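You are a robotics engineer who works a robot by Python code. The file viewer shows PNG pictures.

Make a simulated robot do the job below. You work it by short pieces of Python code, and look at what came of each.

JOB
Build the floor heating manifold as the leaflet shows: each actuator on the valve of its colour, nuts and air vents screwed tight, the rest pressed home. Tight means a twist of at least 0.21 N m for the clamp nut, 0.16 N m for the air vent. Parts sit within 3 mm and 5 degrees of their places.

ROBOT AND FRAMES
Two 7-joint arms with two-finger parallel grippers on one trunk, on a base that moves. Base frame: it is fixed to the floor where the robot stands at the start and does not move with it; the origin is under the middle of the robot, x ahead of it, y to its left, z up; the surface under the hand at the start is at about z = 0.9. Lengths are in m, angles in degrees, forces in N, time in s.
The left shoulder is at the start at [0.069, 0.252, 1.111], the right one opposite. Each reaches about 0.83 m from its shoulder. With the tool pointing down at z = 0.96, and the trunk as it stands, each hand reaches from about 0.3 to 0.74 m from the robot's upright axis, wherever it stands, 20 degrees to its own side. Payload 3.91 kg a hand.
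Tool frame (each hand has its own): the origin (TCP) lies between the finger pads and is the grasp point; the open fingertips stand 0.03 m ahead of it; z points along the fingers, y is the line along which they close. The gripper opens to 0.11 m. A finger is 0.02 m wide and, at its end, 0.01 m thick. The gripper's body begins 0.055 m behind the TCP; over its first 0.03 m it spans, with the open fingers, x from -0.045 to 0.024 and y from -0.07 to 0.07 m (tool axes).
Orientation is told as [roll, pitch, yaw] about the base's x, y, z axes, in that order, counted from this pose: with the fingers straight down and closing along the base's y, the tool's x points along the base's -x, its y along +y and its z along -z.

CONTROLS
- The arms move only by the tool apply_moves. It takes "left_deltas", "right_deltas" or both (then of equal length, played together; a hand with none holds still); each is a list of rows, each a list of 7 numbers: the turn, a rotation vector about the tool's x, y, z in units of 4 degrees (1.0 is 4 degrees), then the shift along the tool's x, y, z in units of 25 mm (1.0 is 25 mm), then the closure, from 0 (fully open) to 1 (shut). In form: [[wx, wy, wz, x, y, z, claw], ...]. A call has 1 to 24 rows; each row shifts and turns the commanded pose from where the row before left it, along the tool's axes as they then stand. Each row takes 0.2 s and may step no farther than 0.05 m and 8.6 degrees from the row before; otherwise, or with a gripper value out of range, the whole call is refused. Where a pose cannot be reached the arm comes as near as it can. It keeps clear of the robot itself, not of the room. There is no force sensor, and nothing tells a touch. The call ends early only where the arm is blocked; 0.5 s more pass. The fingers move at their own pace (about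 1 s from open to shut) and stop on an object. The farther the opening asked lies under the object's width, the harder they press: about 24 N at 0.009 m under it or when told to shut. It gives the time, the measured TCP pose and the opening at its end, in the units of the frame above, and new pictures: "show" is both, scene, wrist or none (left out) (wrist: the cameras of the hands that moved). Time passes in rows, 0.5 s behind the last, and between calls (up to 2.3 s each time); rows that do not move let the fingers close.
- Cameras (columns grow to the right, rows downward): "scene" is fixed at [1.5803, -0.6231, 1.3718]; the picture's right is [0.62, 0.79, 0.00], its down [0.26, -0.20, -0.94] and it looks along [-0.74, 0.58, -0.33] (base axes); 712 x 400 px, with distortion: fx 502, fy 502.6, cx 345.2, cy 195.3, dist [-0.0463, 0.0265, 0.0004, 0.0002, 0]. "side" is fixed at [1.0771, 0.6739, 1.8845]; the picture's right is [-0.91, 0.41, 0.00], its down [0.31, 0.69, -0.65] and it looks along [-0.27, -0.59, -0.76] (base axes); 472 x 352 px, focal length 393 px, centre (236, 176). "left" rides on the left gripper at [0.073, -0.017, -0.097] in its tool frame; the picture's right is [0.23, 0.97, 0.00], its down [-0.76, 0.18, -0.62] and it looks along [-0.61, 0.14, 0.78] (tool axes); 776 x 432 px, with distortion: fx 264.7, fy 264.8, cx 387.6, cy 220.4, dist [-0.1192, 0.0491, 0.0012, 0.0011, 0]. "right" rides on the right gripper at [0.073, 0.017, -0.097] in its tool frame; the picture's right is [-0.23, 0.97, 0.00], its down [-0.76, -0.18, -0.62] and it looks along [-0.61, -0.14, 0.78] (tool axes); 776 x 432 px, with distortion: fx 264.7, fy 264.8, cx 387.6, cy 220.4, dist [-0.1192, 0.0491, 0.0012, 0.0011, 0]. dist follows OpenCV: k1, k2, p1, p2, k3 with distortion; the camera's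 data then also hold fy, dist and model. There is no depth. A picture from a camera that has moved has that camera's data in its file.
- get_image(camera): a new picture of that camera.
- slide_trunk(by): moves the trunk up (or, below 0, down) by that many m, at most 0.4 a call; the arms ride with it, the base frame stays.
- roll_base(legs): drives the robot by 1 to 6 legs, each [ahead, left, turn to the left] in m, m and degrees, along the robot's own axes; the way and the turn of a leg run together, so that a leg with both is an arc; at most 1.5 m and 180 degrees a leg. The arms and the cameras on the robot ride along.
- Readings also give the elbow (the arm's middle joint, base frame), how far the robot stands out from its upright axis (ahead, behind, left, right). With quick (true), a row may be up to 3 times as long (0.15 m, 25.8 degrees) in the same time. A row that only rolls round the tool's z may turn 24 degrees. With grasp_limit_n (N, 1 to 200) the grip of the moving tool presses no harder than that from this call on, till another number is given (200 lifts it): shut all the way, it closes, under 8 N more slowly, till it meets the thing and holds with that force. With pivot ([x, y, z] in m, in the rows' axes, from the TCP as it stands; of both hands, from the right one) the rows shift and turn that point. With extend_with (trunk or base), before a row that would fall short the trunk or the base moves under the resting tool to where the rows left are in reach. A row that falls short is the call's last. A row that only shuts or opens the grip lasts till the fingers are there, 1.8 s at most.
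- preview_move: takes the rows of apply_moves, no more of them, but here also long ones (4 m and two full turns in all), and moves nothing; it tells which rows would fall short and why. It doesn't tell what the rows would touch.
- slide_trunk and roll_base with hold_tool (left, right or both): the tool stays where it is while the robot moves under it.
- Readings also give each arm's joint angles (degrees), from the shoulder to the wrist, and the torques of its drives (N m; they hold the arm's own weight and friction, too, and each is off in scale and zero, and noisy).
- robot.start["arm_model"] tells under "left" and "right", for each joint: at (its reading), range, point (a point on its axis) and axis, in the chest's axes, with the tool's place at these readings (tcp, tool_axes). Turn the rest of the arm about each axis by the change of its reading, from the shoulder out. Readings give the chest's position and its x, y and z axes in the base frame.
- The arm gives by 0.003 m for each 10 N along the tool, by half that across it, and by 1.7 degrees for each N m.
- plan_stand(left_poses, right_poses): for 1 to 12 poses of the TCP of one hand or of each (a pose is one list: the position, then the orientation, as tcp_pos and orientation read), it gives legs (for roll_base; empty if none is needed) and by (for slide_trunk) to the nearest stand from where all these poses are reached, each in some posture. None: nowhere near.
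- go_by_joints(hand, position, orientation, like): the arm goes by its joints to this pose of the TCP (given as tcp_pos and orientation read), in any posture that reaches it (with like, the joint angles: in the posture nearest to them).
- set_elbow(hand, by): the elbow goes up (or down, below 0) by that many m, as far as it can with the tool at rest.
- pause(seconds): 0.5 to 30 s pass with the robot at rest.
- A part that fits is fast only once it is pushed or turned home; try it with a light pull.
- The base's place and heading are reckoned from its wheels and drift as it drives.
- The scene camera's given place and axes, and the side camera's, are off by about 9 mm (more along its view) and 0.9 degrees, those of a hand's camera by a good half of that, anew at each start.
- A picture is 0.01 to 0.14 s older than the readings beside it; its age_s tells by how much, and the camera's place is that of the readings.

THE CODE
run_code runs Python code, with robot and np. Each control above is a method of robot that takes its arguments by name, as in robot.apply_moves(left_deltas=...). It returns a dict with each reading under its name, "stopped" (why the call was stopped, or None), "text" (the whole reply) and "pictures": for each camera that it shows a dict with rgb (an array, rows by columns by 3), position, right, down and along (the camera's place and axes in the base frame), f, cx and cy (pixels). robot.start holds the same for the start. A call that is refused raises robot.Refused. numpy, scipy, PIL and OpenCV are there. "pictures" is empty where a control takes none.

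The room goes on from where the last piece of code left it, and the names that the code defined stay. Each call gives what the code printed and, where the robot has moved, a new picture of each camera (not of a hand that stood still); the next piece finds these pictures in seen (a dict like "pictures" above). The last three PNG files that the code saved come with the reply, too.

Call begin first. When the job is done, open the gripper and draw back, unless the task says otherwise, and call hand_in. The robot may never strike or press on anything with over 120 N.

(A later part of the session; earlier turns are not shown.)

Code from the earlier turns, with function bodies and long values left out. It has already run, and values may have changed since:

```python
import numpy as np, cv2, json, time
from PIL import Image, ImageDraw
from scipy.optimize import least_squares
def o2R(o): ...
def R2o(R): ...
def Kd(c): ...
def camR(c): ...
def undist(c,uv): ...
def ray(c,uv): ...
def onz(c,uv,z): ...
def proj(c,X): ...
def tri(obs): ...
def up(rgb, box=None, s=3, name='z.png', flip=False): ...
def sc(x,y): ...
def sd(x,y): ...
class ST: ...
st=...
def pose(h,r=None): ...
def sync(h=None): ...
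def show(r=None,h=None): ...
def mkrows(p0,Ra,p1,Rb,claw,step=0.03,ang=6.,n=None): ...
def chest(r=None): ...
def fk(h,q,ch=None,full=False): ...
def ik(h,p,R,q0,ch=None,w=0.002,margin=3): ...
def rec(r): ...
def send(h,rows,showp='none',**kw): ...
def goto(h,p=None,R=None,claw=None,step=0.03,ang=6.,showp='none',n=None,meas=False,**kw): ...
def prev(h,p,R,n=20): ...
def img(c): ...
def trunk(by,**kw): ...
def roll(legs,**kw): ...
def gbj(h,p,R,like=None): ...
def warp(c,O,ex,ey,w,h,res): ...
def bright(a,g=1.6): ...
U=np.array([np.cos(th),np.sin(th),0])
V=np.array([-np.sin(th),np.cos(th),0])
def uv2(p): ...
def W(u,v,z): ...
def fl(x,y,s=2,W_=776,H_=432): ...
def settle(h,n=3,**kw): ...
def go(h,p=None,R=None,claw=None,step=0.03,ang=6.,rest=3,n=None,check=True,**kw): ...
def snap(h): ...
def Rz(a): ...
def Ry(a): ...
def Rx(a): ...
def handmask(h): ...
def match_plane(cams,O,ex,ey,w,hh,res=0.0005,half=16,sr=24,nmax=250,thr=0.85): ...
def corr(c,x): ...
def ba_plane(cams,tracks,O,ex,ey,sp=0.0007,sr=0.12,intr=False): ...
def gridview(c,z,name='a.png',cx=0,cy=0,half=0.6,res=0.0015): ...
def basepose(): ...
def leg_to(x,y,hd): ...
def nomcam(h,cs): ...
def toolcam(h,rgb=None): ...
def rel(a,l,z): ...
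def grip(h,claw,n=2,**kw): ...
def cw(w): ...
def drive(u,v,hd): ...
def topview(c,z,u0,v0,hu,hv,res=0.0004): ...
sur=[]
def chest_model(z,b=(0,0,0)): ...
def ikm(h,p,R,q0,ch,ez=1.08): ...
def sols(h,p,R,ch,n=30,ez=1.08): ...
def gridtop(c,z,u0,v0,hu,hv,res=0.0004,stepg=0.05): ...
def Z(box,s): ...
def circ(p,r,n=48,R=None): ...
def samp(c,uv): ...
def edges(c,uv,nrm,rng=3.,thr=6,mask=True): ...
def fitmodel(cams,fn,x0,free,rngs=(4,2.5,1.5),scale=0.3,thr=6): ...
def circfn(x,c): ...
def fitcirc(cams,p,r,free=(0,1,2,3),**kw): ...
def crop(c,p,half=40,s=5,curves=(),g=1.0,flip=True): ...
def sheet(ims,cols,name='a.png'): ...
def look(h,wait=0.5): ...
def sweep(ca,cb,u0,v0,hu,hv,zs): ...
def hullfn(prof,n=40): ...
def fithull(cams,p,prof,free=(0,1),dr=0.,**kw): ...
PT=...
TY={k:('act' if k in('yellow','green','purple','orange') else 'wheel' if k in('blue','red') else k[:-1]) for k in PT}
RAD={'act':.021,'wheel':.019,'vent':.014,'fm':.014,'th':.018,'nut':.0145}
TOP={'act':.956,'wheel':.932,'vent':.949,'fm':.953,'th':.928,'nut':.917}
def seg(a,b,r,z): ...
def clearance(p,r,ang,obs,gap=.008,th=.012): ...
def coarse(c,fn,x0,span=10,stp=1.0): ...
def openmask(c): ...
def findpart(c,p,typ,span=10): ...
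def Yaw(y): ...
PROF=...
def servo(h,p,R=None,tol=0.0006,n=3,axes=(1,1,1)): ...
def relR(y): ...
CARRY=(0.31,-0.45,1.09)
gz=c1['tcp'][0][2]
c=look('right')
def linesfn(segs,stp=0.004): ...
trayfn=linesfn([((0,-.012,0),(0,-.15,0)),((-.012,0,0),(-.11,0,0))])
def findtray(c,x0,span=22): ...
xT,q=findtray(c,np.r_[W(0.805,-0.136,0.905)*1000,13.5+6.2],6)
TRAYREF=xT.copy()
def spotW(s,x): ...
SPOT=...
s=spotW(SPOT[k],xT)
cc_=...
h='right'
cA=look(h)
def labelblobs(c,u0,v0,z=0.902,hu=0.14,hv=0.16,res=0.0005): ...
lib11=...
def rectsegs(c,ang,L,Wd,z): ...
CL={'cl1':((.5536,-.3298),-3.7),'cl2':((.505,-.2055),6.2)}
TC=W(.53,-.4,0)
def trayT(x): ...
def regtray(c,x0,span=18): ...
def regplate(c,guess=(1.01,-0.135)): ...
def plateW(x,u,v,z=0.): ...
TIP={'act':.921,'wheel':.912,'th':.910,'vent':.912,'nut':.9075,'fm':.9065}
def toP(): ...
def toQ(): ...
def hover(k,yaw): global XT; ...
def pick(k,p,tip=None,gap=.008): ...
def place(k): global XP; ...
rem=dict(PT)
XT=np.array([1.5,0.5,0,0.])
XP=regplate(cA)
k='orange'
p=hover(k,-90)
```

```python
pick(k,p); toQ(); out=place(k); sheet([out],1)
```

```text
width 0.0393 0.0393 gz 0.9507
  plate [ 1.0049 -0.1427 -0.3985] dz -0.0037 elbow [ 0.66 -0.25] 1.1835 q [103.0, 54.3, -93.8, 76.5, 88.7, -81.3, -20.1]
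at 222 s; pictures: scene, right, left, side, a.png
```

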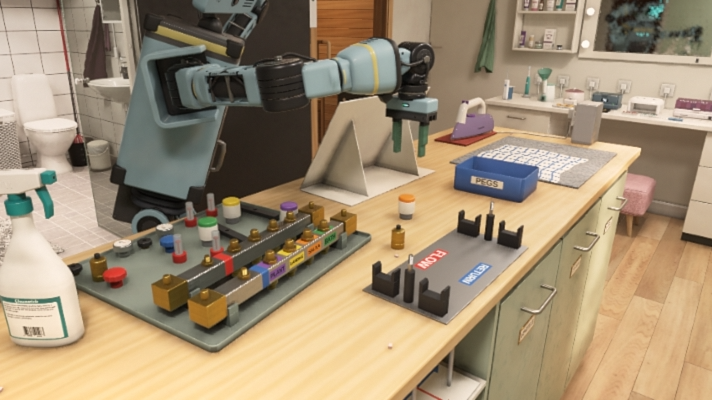

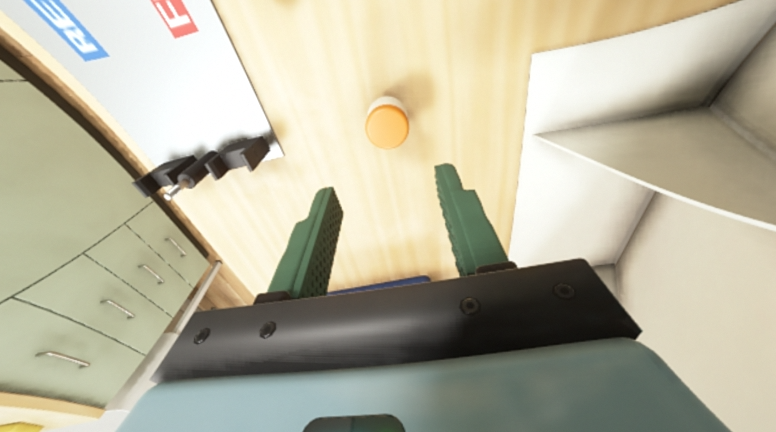

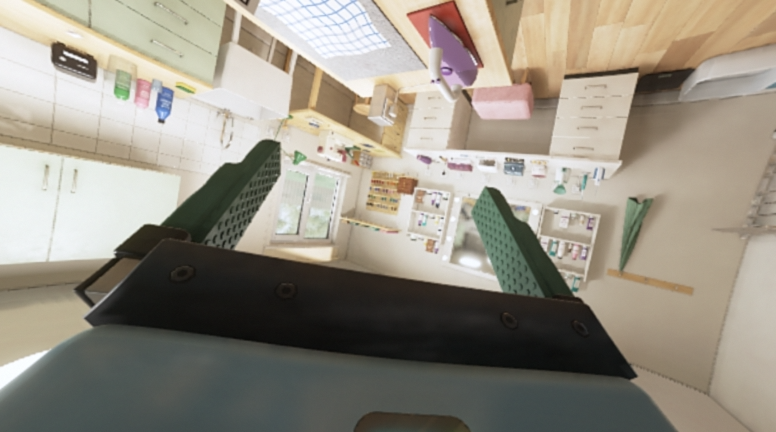

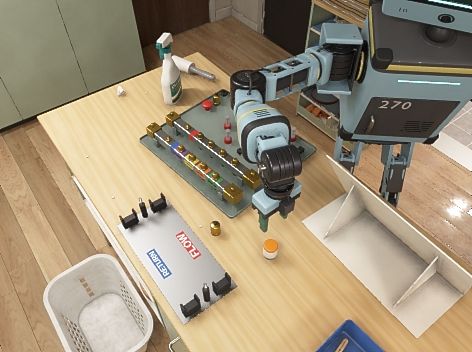

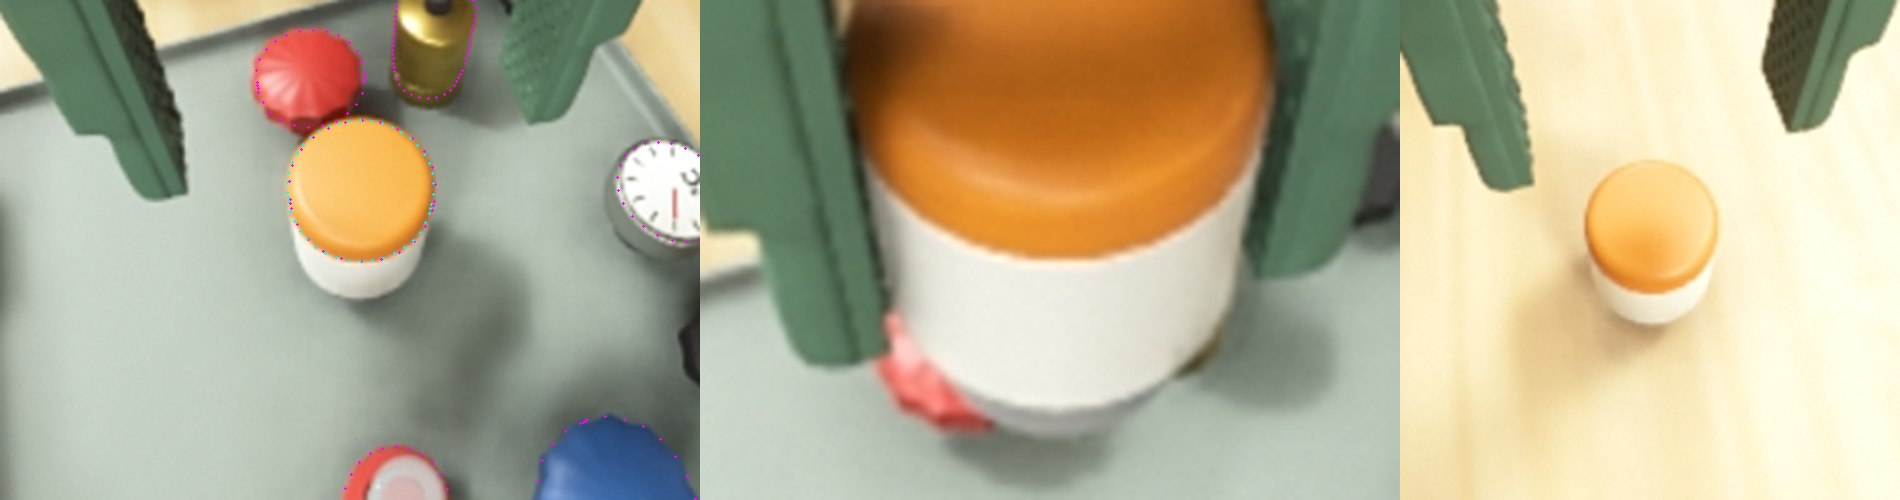

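```python
def ferry(k,yaw,**kw):
    toP(); p=hover(k,yaw); pick(k,p,**kw); toQ(); return place(k)
RAD['act']=.020; RAD['vent']=.015
outs=[]
try:
    for k,yaw in (('green',-80),('yellow',55),('fm3',0)): outs.append(ferry(k,yaw))
finally:
    if outs: sheet([cv2.resize(o,None,fx=.6,fy=.6,interpolation=cv2.INTER_AREA) for o in outs],1,'b.png')
```

```text
green frame [1.9 2.3 0.6] (186, 0.51) part [-0.   0.3] (44, 0.43)
  width 0.0395 0.0395 gz 0.9512
  plate [ 1.0044 -0.1388 -0.3143] dz -0.0035 elbow [ 0.65 -0.3 ] 1.1724 q [95.7, 63.4, -84.4, 84.3, 84.8, -83.6, -21.1]
yellow frame [1.6 5.2 0.5] (212, 0.46) part [0.  0.1] (44, 0.44)
  width 0.0393 0.0393 gz 0.95
  plate [ 1.0054 -0.1367 -0.0746] dz -0.003 elbow [ 0.64 -0.35] 1.1769 q [91.9, 77.8, -80.4, 93.8, 85.7, -82.8, -23.0]
fm3 frame [1.9 3.5 0.5] (188, 0.71) part [-2.8 -0.6] (48, 0.32)
  width 0.0272 0.0272 gz 0.9366
  plate [ 1.0044 -0.1388 -0.3556] dz -0.0031 elbow [ 0.6  -0.43] 1.2004 q [80.1, 92.6, -78.1, 73.2, 96.2, -74.1, -59.4]
at 332 s; pictures: scene, right, left, side, b.png
```

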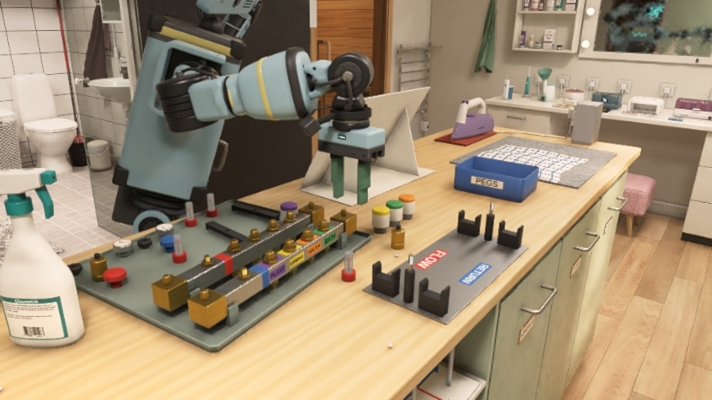

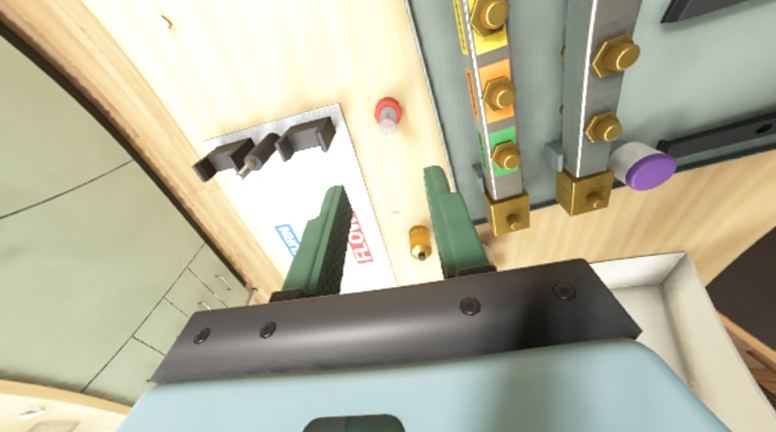

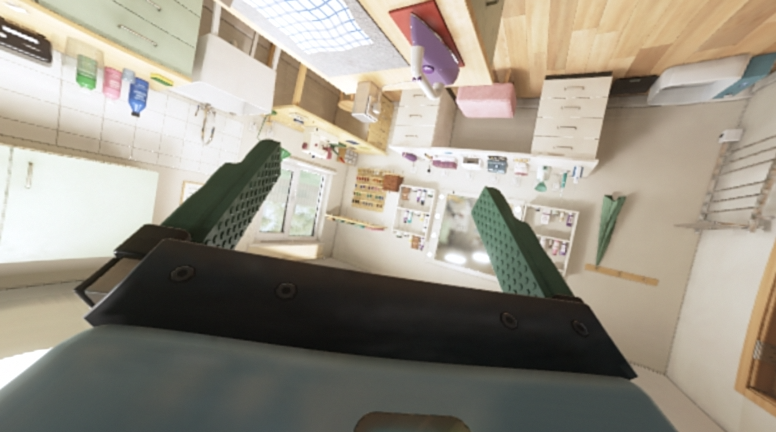

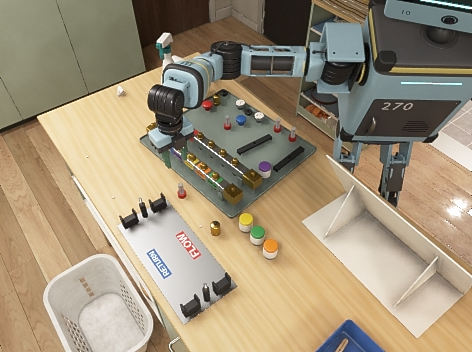

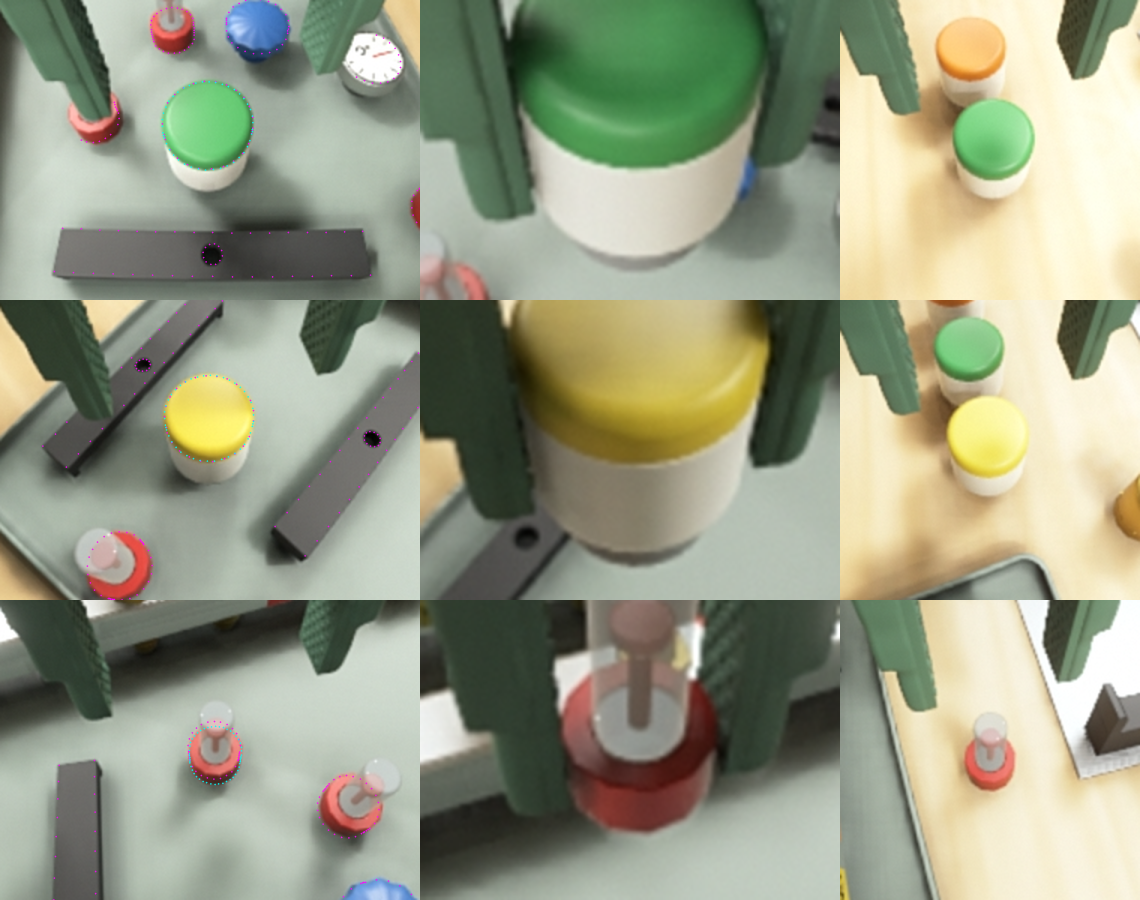

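```python
outs=[]
try:
    for k,yaw in (('purple',15),('blue',15),('fm2',-10),('th1',-60)): outs.append(ferry(k,yaw))
finally:
    if outs: sheet([cv2.resize(o,None,fx=.5,fy=.5,interpolation=cv2.INTER_AREA) for o in outs],1,'b.png')
```

```text
purple frame [1.1 3.8 0.1] (73, 0.56) part [1.1 0.1] (44, 0.35)
  width 0.0395 0.0395 gz 0.9505
  plate [ 1.0046 -0.1435 -0.54  ] dz -0.0031 elbow [ 0.62 -0.39] 1.1874 q [87.8, 84.2, -80.1, 112.2, 83.8, -80.8, -11.0]
blue frame [2.8 4.8 0.4] (313, 0.68) part [ 0.7 -0.9] (44, 0.61)
  width 0.0372 0.0372 gz 0.9411
  plate [ 1.0045 -0.1363 -0.2708] dz -0.0043 elbow [ 0.65 -0.17] 1.1378 q [91.9, 40.2, -67.5, 44.3, 72.9, -88.8, -39.5]
fm2 frame [2.2 4.5 0.6] (187, 0.72) part [ 0.1 -0.5] (50, 0.36)
  width 0.0258 0.0258 gz 0.9377
  plate [ 1.0049 -0.1359 -0.0748] dz -0.0042 elbow [ 0.66 -0.23] 1.1423 q [90.3, 54.1, -70.9, 59.6, 78.6, -87.5, -35.8]
th1 frame [2.1 5.3 0.8] (116, 0.39) part [-0.1  0.5] (39, 0.2)
  width 0.0367 0.0364 gz 0.9423
  plate [ 1.0045 -0.1388 -0.0748] dz -0.0046 elbow [ 0.59 -0.43] 1.2055 q [79.0, 94.6, -80.1, 60.2, 102.4, -73.9, -76.1]
at 479 s; pictures: scene, right, side, b.png
```

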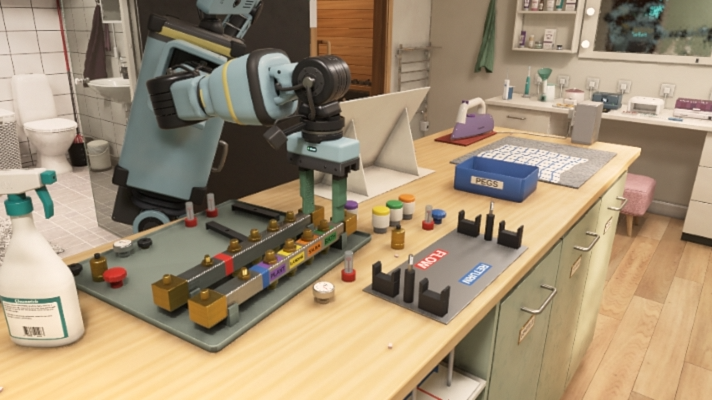

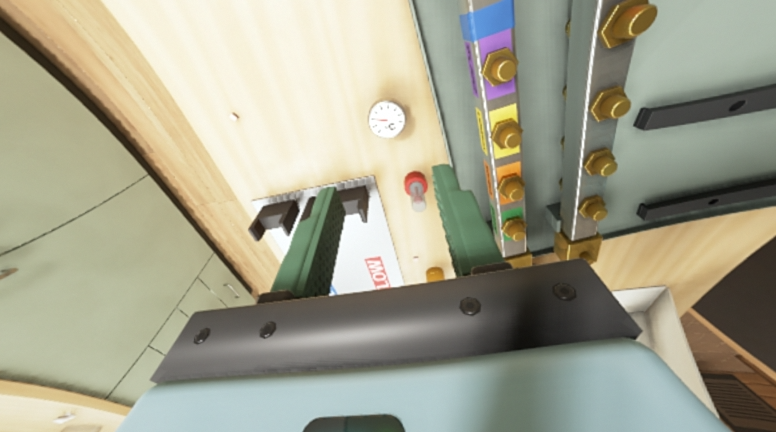

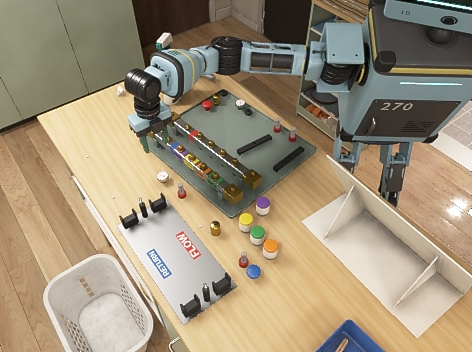

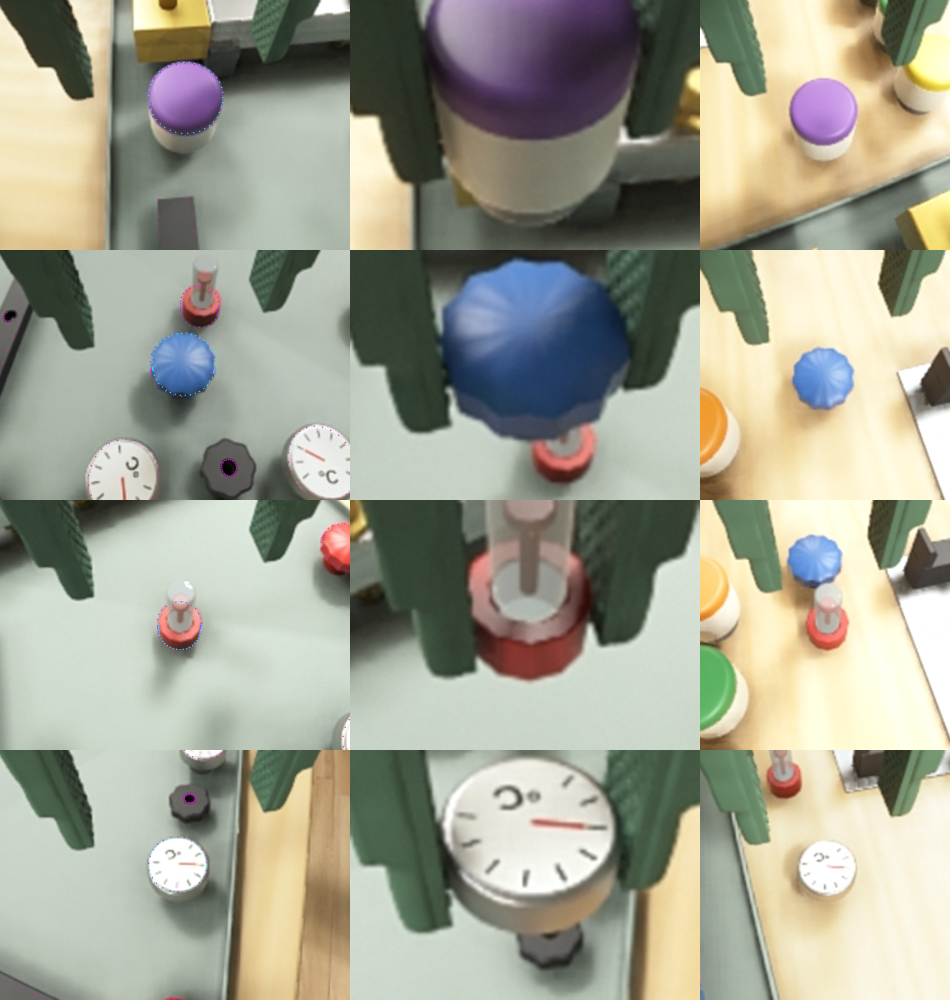

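```python
def outer_edge(c,z,u,v0,v1):
    vs=np.arange(v0,v1,0.0001); pr=samp(c,proj(c,np.array([W(u,v,z) for v in vs]))); s=pr[:,0]-pr[:,2]
    t=(s[:20].mean()+s[-20:].mean())/2; k=np.where(s<t)[0].max(); return vs[k]
for z in (0.904,0.908,0.912):
    print(z,[[round(outer_edge(c,z,u,-0.19,-0.125)*1000,1) for c in (sur[1],sur[2],sur[0],sur[3])] for u in (0.53,0.56)])
print([np.round(uv2(c['position']),2) for c in (sur[1],sur[2],sur[0],sur[3])])
up(sur[1]['rgb'],(160,0,300,120),6,'a.png',flip=True)
```

```text
0.904 [[np.float64(-167.6), np.float64(-159.4), np.float64(-161.8), np.float64(-162.5)], [np.float64(-152.0), np.float64(-156.2), np.float64(-158.4), np.float64(-159.2)]]
0.908 [[np.float64(-171.3), np.float64(-162.2), np.float64(-163.4), np.float64(-163.2)], [np.float64(-156.1), np.float64(-158.9), np.float64(-160.0), np.float64(-160.0)]]
0.912 [[np.float64(-174.9), np.float64(-165.1), np.float64(-165.0), np.float64(-164.0)], [np.float64(-160.2), np.float64(-161.7), np.float64(-161.6), np.float64(-160.8)]]
[array([ 0.48, -0.46]), array([ 0.42, -0.4 ]), array([ 0.49, -0.28]), array([ 0.42, -0.23])]
at 479 s; pictures: a.png
```

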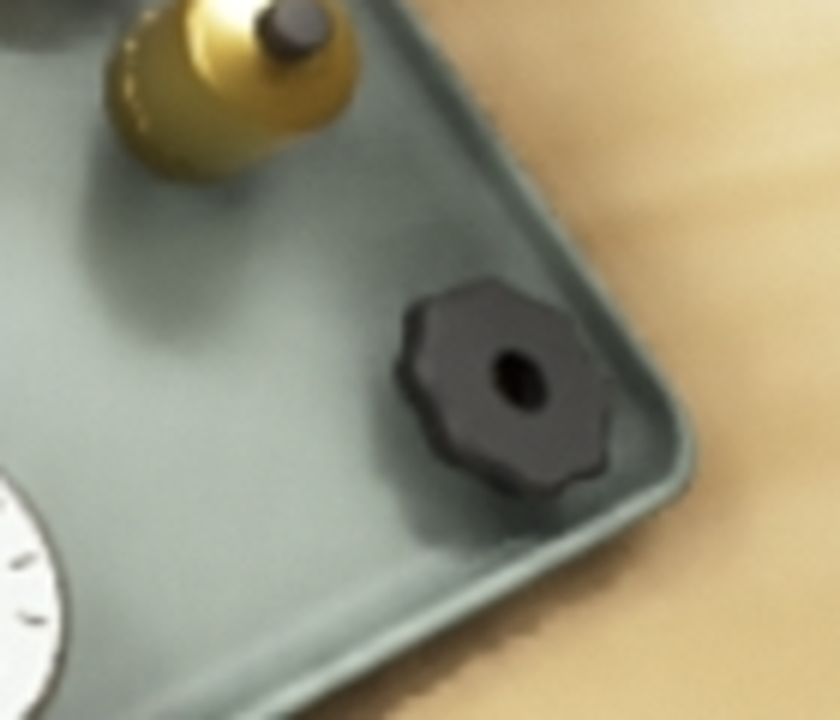

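```python
outs=[]
try:
    for k,yaw,tip in (('th2',-90,.9145),('vent2',10,.9145),('red',-90,.9145),('nut1',6,.907)): outs.append(ferry(k,yaw,tip=tip))
finally:
    if outs: sheet([cv2.resize(o,None,fx=.5,fy=.5,interpolation=cv2.INTER_AREA) for o in outs],1,'b.png')
```

```text
th2 frame [1.  3.8 0.6] (102, 0.51) part [ 0.7 -1. ] (40, 0.38)
  width 0.0364 0.0364 gz 0.944
  plate [ 1.0046 -0.1376 -0.1496] dz -0.0043 elbow [ 0.6  -0.43] 1.2098 q [65.9, 93.2, -71.9, 49.2, 107.7, -73.5, -86.0]
vent2 frame [2.7 6.  0.3] (145, 0.66) part [-2.  -1.1] (65, 0.5)
  width 0.028 0.028 gz 0.9447
  plate [ 1.0047 -0.1382 -0.2244] dz -0.0037 elbow [ 0.65 -0.3 ] 1.1444 q [77.0, 68.4, -58.4, 71.2, 78.6, -88.6, -38.4]
red frame [ 8.   1.6 -1.7] (43, 0.58) part [0.3 0.1] (46, 0.44)
  width 0.037 0.037 gz 0.9453
  plate [ 1.0046 -0.1457 -0.6831] dz -0.0031 elbow [ 0.63 -0.34] 1.1355 q [75.9, 67.9, -62.0, 104.1, 78.1, -90.0, -9.2]
base uv [ 0.1284 -0.0879] hd -11.7
nut1 frame [-3.  -0.3 -1.6] (115, 1.0) part [-1.7 -2.1] (19, 0.2)
Traceback (most recent call last):
  File "code46", line 4, in <module>
    for k,yaw,tip in (('th2',-90,.9145),('vent2',10,.9145),('red',-90,.9145),('nut1',6,.907)): outs.append(ferry(k,yaw,tip=tip))
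                                                                                                           ~~~~~^^^^^^^^^^^^^^^
  File "code43", line 3, in ferry
    toP(); p=hover(k,yaw); pick(k,p,**kw); toQ(); return place(k)
             ~~~~~^^^^^^^
RuntimeError: doubtful fit
at 600 s; pictures: scene, right, left, side, a.png, b.png
```

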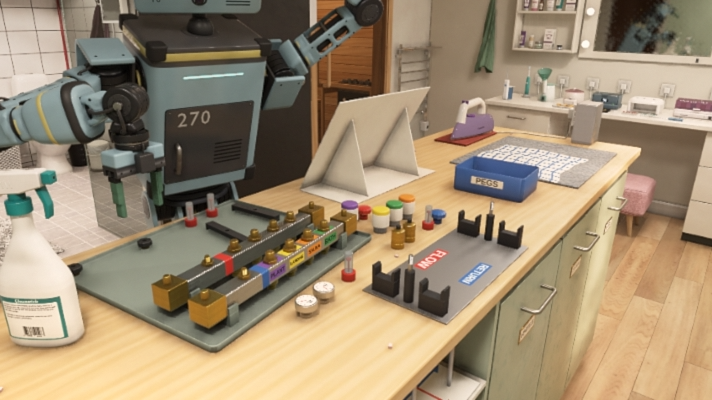

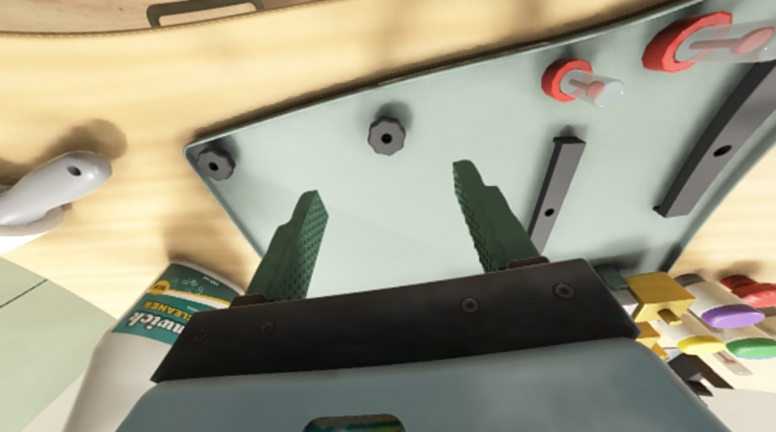

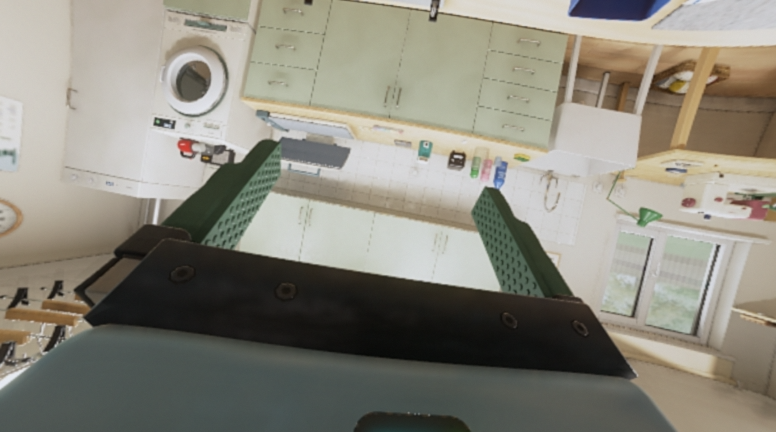

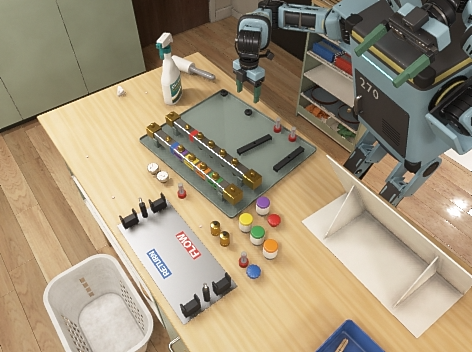

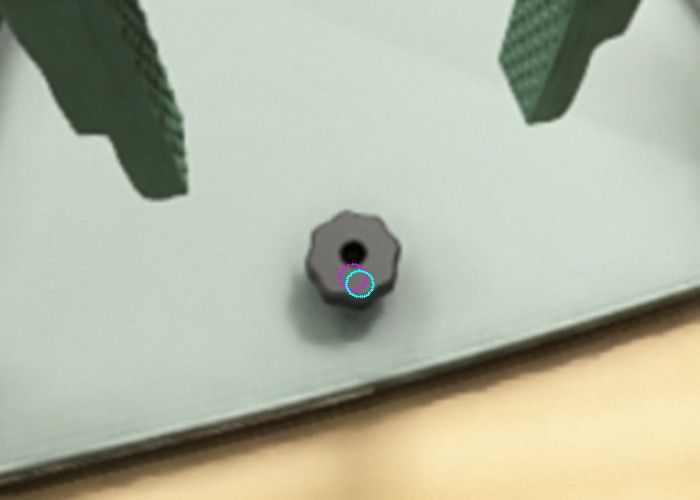

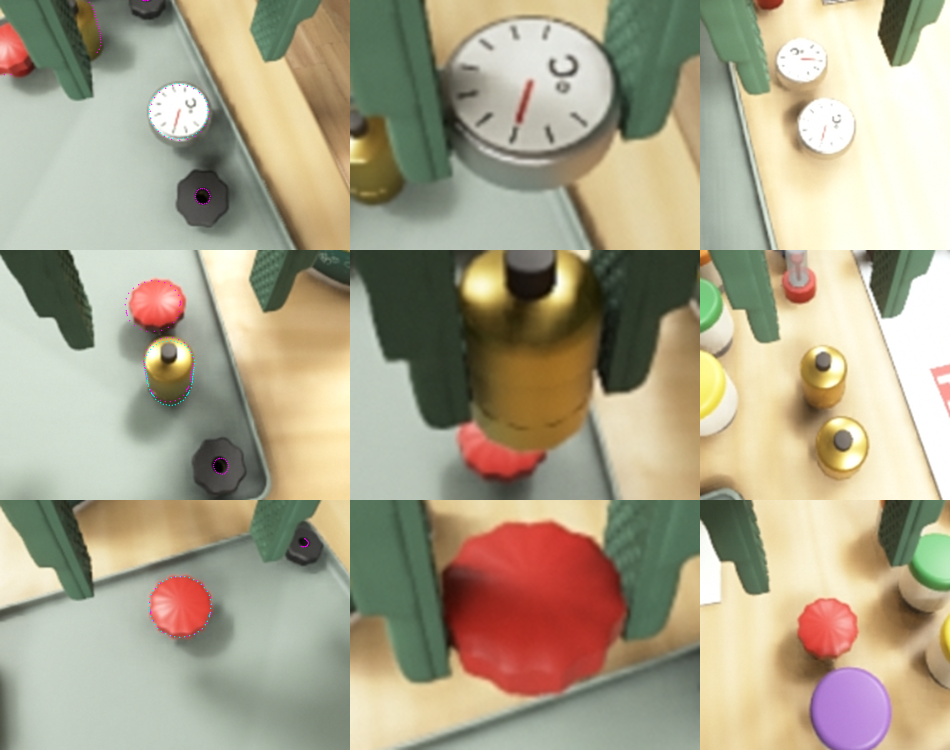

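```python
c=openmask(look('right')); A=[];B=[]
for nm,px,z,ref in (('nut1',(386,138),.917,PT['nut1']),('nut2',(212,166),.917,PT['nut2']),('cl1',(549,212),.918,CL['cl1'][0]),('cl2',(722,151),.918,CL['cl2'][0])):
    p,r,q=fitcirc([c],onz(c,px,z),.004,free=(0,1,3),rngs=(2.5,1.5)); print(nm,np.round((uv2(p)-ref)*1000,1),round(r*1000,1),q); A.append(W(*ref,z));B.append(p)
s=least_squares(lambda y:(trayT(np.r_[y[:2],0,y[2]])(A)-B)[:,:2].ravel()*1000,[0,0,0]); XT=np.r_[s.x[:2],0,s.x[2]]; print(XT,s.fun); show(h='right')
k='nut1'; st.ims=[crop(c,(388,140),(140,100),2.5,[circ(B[0],.004)])]
pick(k,B[0],tip=.907); toQ(); sheet([place(k)],1)
```

```text
nut1 [2.5 1.5] 4.0 (48, 0.07)
nut2 [2.7 2.1] 3.9 (48, 0.1)
cl1 [1.1 0.8] 4.3 (48, 0.08)
cl2 [0.5 0.6] 4.5 (48, 0.07)
[1.2727 1.7488 0.     0.2804] [-0.3745 -0.4719  0.2867 -0.9368  0.0185  0.6996  0.0693  0.709 ]
right pos [0.568, -0.3541, 1.0191] ori [0.0, -0.3, 19.6] w 0.0746 q [86.7, 62.6, -62.9, 118.8, 84.6, -101.1, 35.4] elb [0.368, -0.5849, 1.1535]
  width 0.0292 0.0292 gz 0.9367
  plate [ 1.0044 -0.144  -0.5461] dz -0.0033 elbow [ 0.62 -0.4 ] 1.1899 q [71.4, 88.2, -65.6, 80.1, 91.2, -76.6, -47.2]
at 628 s; pictures: scene, right, left, side, a.png
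```

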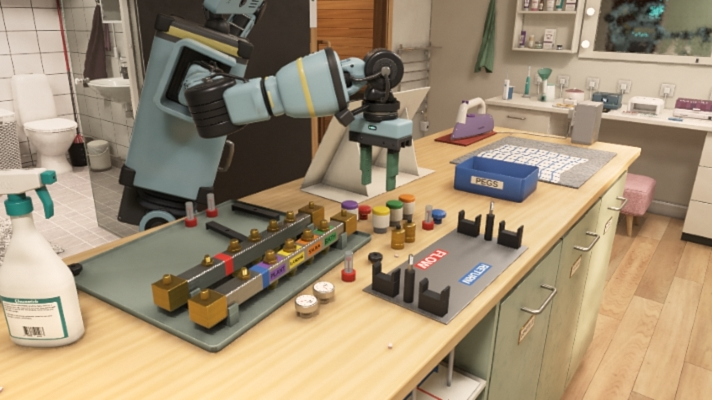

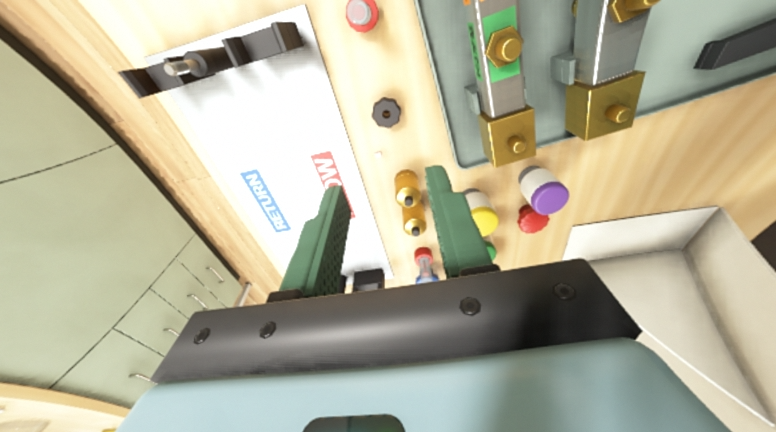

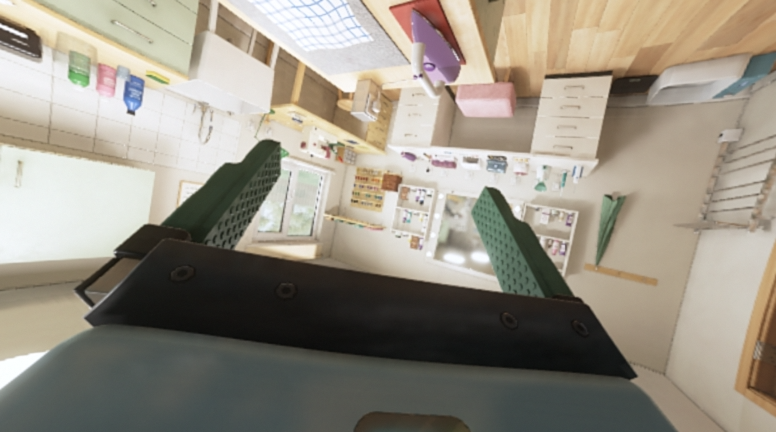

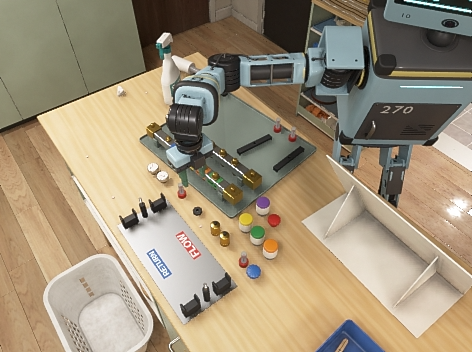

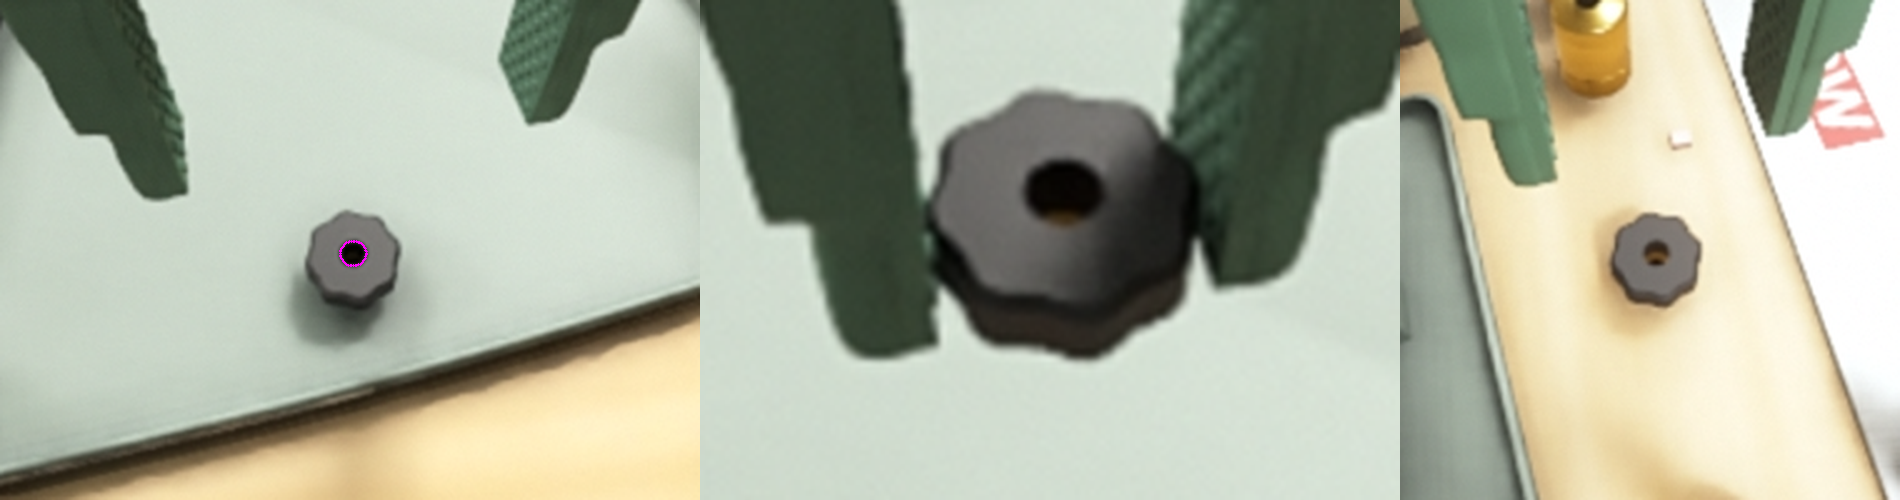

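```python
def elbow(h,by):
    c0=st.cmd[h]; r=rec(robot.set_elbow(hand=h,by=by)); print('elbow',r[h+'_elbow'],r[h+'_joint angles'],'shift',np.round((pose(h)[0]-c0[0])*1000,1)); return r
toP(); go('right',W(.5,-.36,1.09),Yaw(6)); elbow('right',0.08); sync('right')
outs=[]
try:
    for k in ('fm1','fm4'):
        if k=='fm4': toP()
        p=hover(k,6); pick(k,p+0.0025*U,tip=.907); SPOT[k]=(SPOT[k][0],SPOT[k][1]+.0025); toQ(); outs.append(place(k)); SPOT[k]=(SPOT[k][0],SPOT[k][1]-.0025)
finally:
    if outs: sheet([cv2.resize(o,None,fx=.5,fy=.5,interpolation=cv2.INTER_AREA) for o in outs],1,'b.png')
```

```text
base uv [ 0.1106 -0.106 ] hd -9.4
elbow [0.4473, -0.5206, 1.2872] [130.6, 45.9, -101.5, 116.4, 105.1, -87.2, 53.4] shift [-4.1 -3.3 -1.2]
fm1 frame [0.9 3.5 0.5] (158, 0.3) part [0.3 0. ] (49, 0.25)
  width 0.0269 0.0269 gz 0.9372
  plate [ 1.0044 -0.1378 -0.0746] dz -0.0032 elbow [ 0.67 -0.26] 1.1932 q [107.2, 61.9, -103.1, 65.8, 95.3, -76.4, -35.8]
fm4 frame [3.1 6.3 0.9] (101, 0.37) part [-0.3  0.1] (50, 0.26)
  width 0.0261 0.0261 gz 0.9374
  plate [ 1.0046 -0.1357 -0.0748] dz -0.0032 elbow [ 0.6  -0.44] 1.2015 q [103.1, 93.9, -100.6, 69.2, 96.4, -74.9, -64.8]
at 705 s; pictures: scene, right, left, side, b.png
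```

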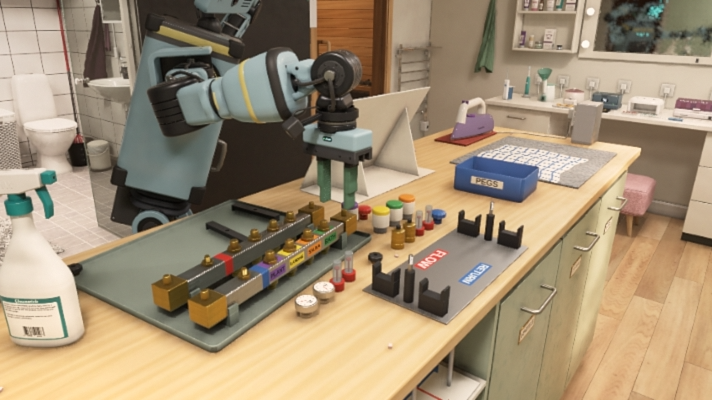

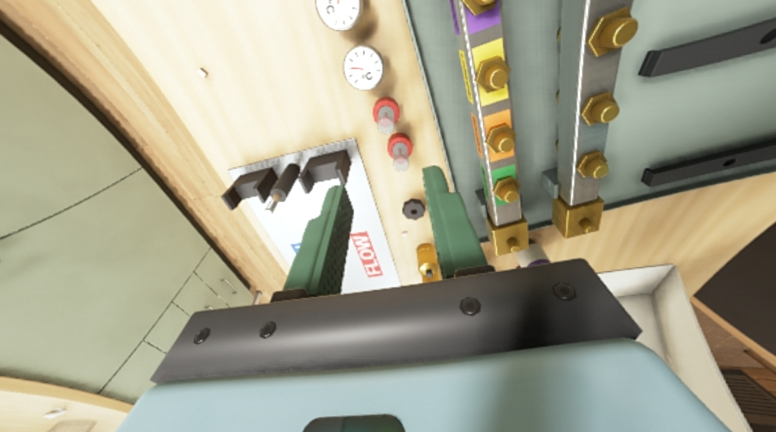

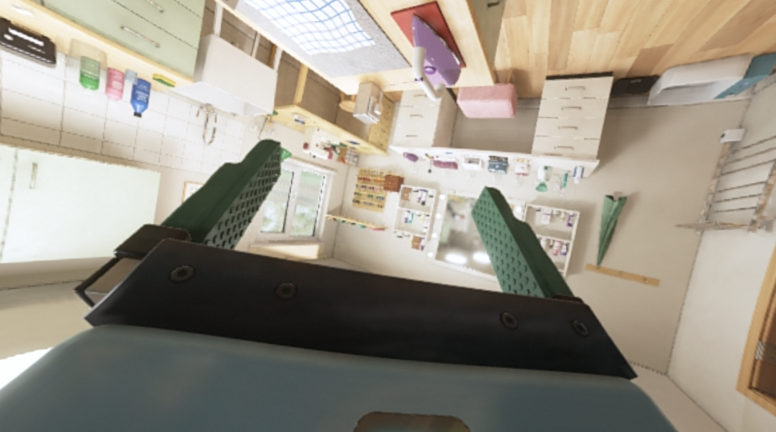

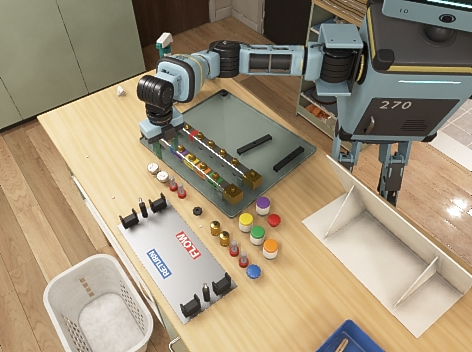

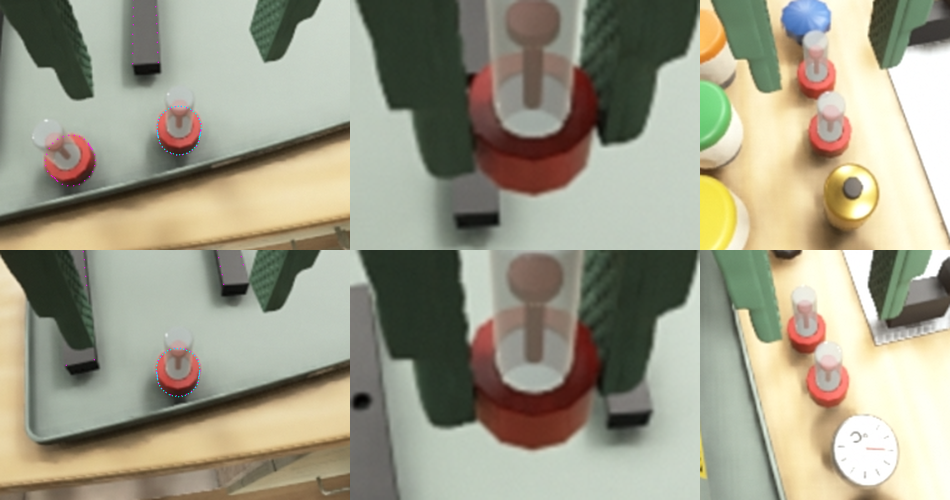

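```python
h='right'; k='nut2'; toP(); p=trayT(XT)(W(*PT[k],.917))
go(h,[p[0],p[1],1.07],Yaw(6),claw=cw(.06),rest=0); go(h,[p[0],p[1],.985]); c=openmask(look(h))
PROF['nutk']=[(0,13.7),(-7,13.7)]
d,s=coarse(c,hullfn(PROF['nutk']),np.r_[p*1000,0],12); p2,r,q=fitcirc([c],p+d,.004,free=(0,1,3),rngs=(3,2,1.5)); print((p2-p)*1000,r,q)
ims=[crop(c,p2,(70,50),5,[circ(p2,r)])]
assert q[1]<.2 and abs(r-.004)<.0005
go(h,[p2[0],p2[1],.955],claw=cw(.040),step=.012); c,e=servo(h,[p2[0],p2[1],.955],tol=.0008)
for z in (.946,.9435,.9425):
    go(h,st.cmd[h][0]+[0,0,z-c['tcp'][0][2]],rest=1,check=False); c=look(h); print(z,c['tcp'][0][2],st.cmd[h][0][2],st.r['right_joint torques'])
w=grip(h,1.0,grasp_limit_n=14); c=look(h); print(w,c['tcp'][0][2]); ims.append(crop(c,(388,180),(70,50),5)); sheet(ims,2)
```

```text
[0.6956 3.8629 0.    ] 0.004088111788973794 (48, 0.07)
0.946 0.9470795230913497 0.9465861131573107 [7.64, 4.02, 5.5, 0.68, 0.03, 0.07, -0.14]
0.9435 0.9442048100816829 0.943006590065961 [6.57, 2.96, 4.76, 0.4, 0.0, 0.17, -0.16]
0.9425 0.9439764218105264 0.9413017799842781 [6.11, 2.53, 4.26, 0.15, -0.02, 0.23, -0.17]
0.0271 0.9436946501753367
at 721 s; pictures: scene, right, left, side, a.png
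```

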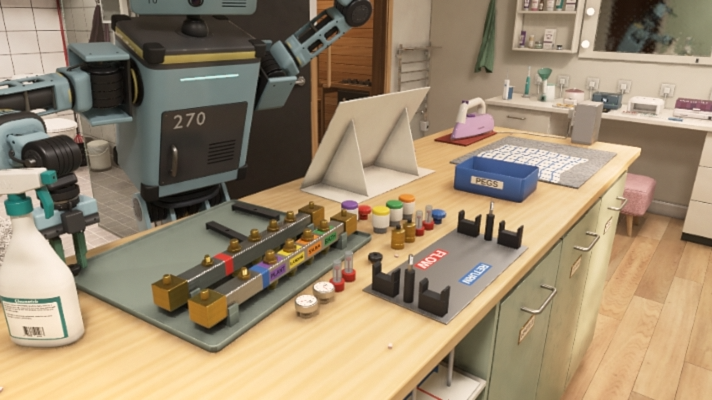

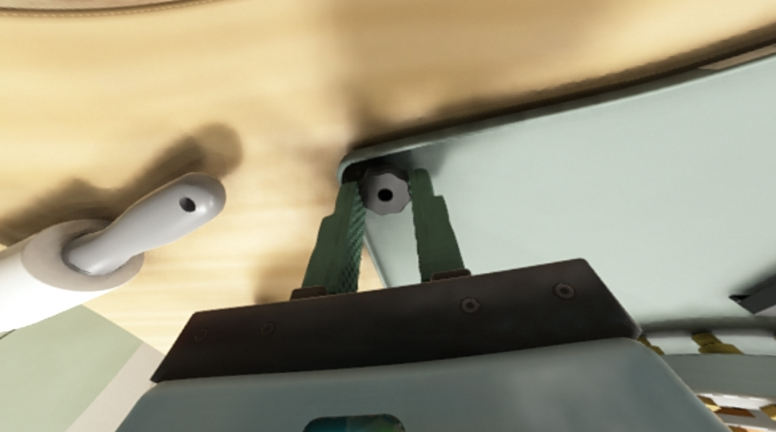

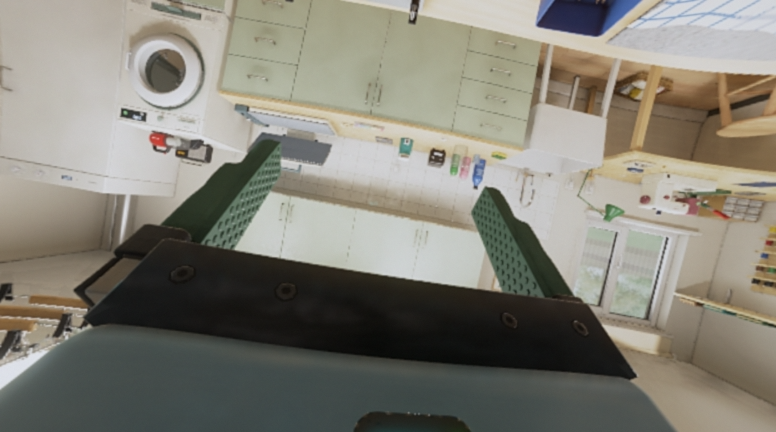

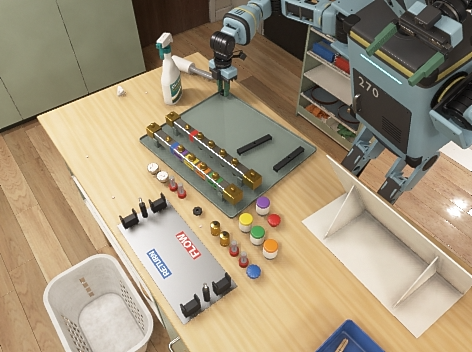

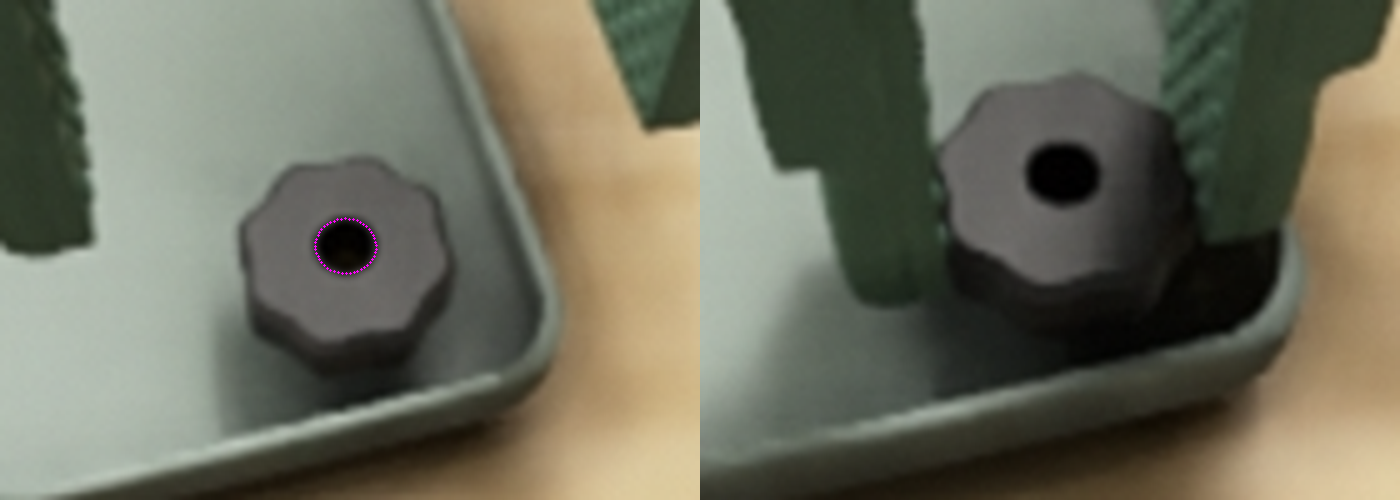

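```python
p0=st.cmd[h][0].copy(); go(h,[p0[0],p0[1],.9455],rest=1,check=False)
go(h,np.array([p0[0],p0[1],.9455])+.027*U+.027*V,step=.006,rest=1); c=look(h); print(c['w'],c['tcp'][0][2])
go(h,st.cmd[h][0]+[0,0,.9432-c['tcp'][0][2]],rest=2,check=False); grip(h,cw(.045)); go(h,st.cmd[h][0]+[0,0,.03],step=.01)
c=openmask(look(h)); p=np.r_[c['tcp'][0][:2],.917]; d,s=coarse(c,hullfn(PROF['nutk']),np.r_[p*1000,0],6); p2,r,q=fitcirc([c],p+d,.004,free=(0,1,3),rngs=(3,2,1.5)); print((p2-p)*1000,r,q)
st.ims=[crop(c,(388,140),(140,100),2.5,[circ(p2,r)])]; sheet(st.ims,1)
assert q[1]<.2 and abs(r-.004)<.0005
pick(k,p2,tip=.9075); toQ(); sheet([place(k)],1)
```

```text
0.027 0.9443270892241495
[2.0905 0.6721 0.    ] 0.004046356986892105 (48, 0.08)
  width 0.027 0.027 gz 0.9372
  plate [ 1.0039 -0.1342  0.    ] dz -0.0041 elbow [ 0.61 -0.41] 1.1915 q [87.0, 87.3, -81.2, 75.3, 92.3, -76.8, -52.5]
at 753 s; pictures: scene, right, left, side, a.png
```

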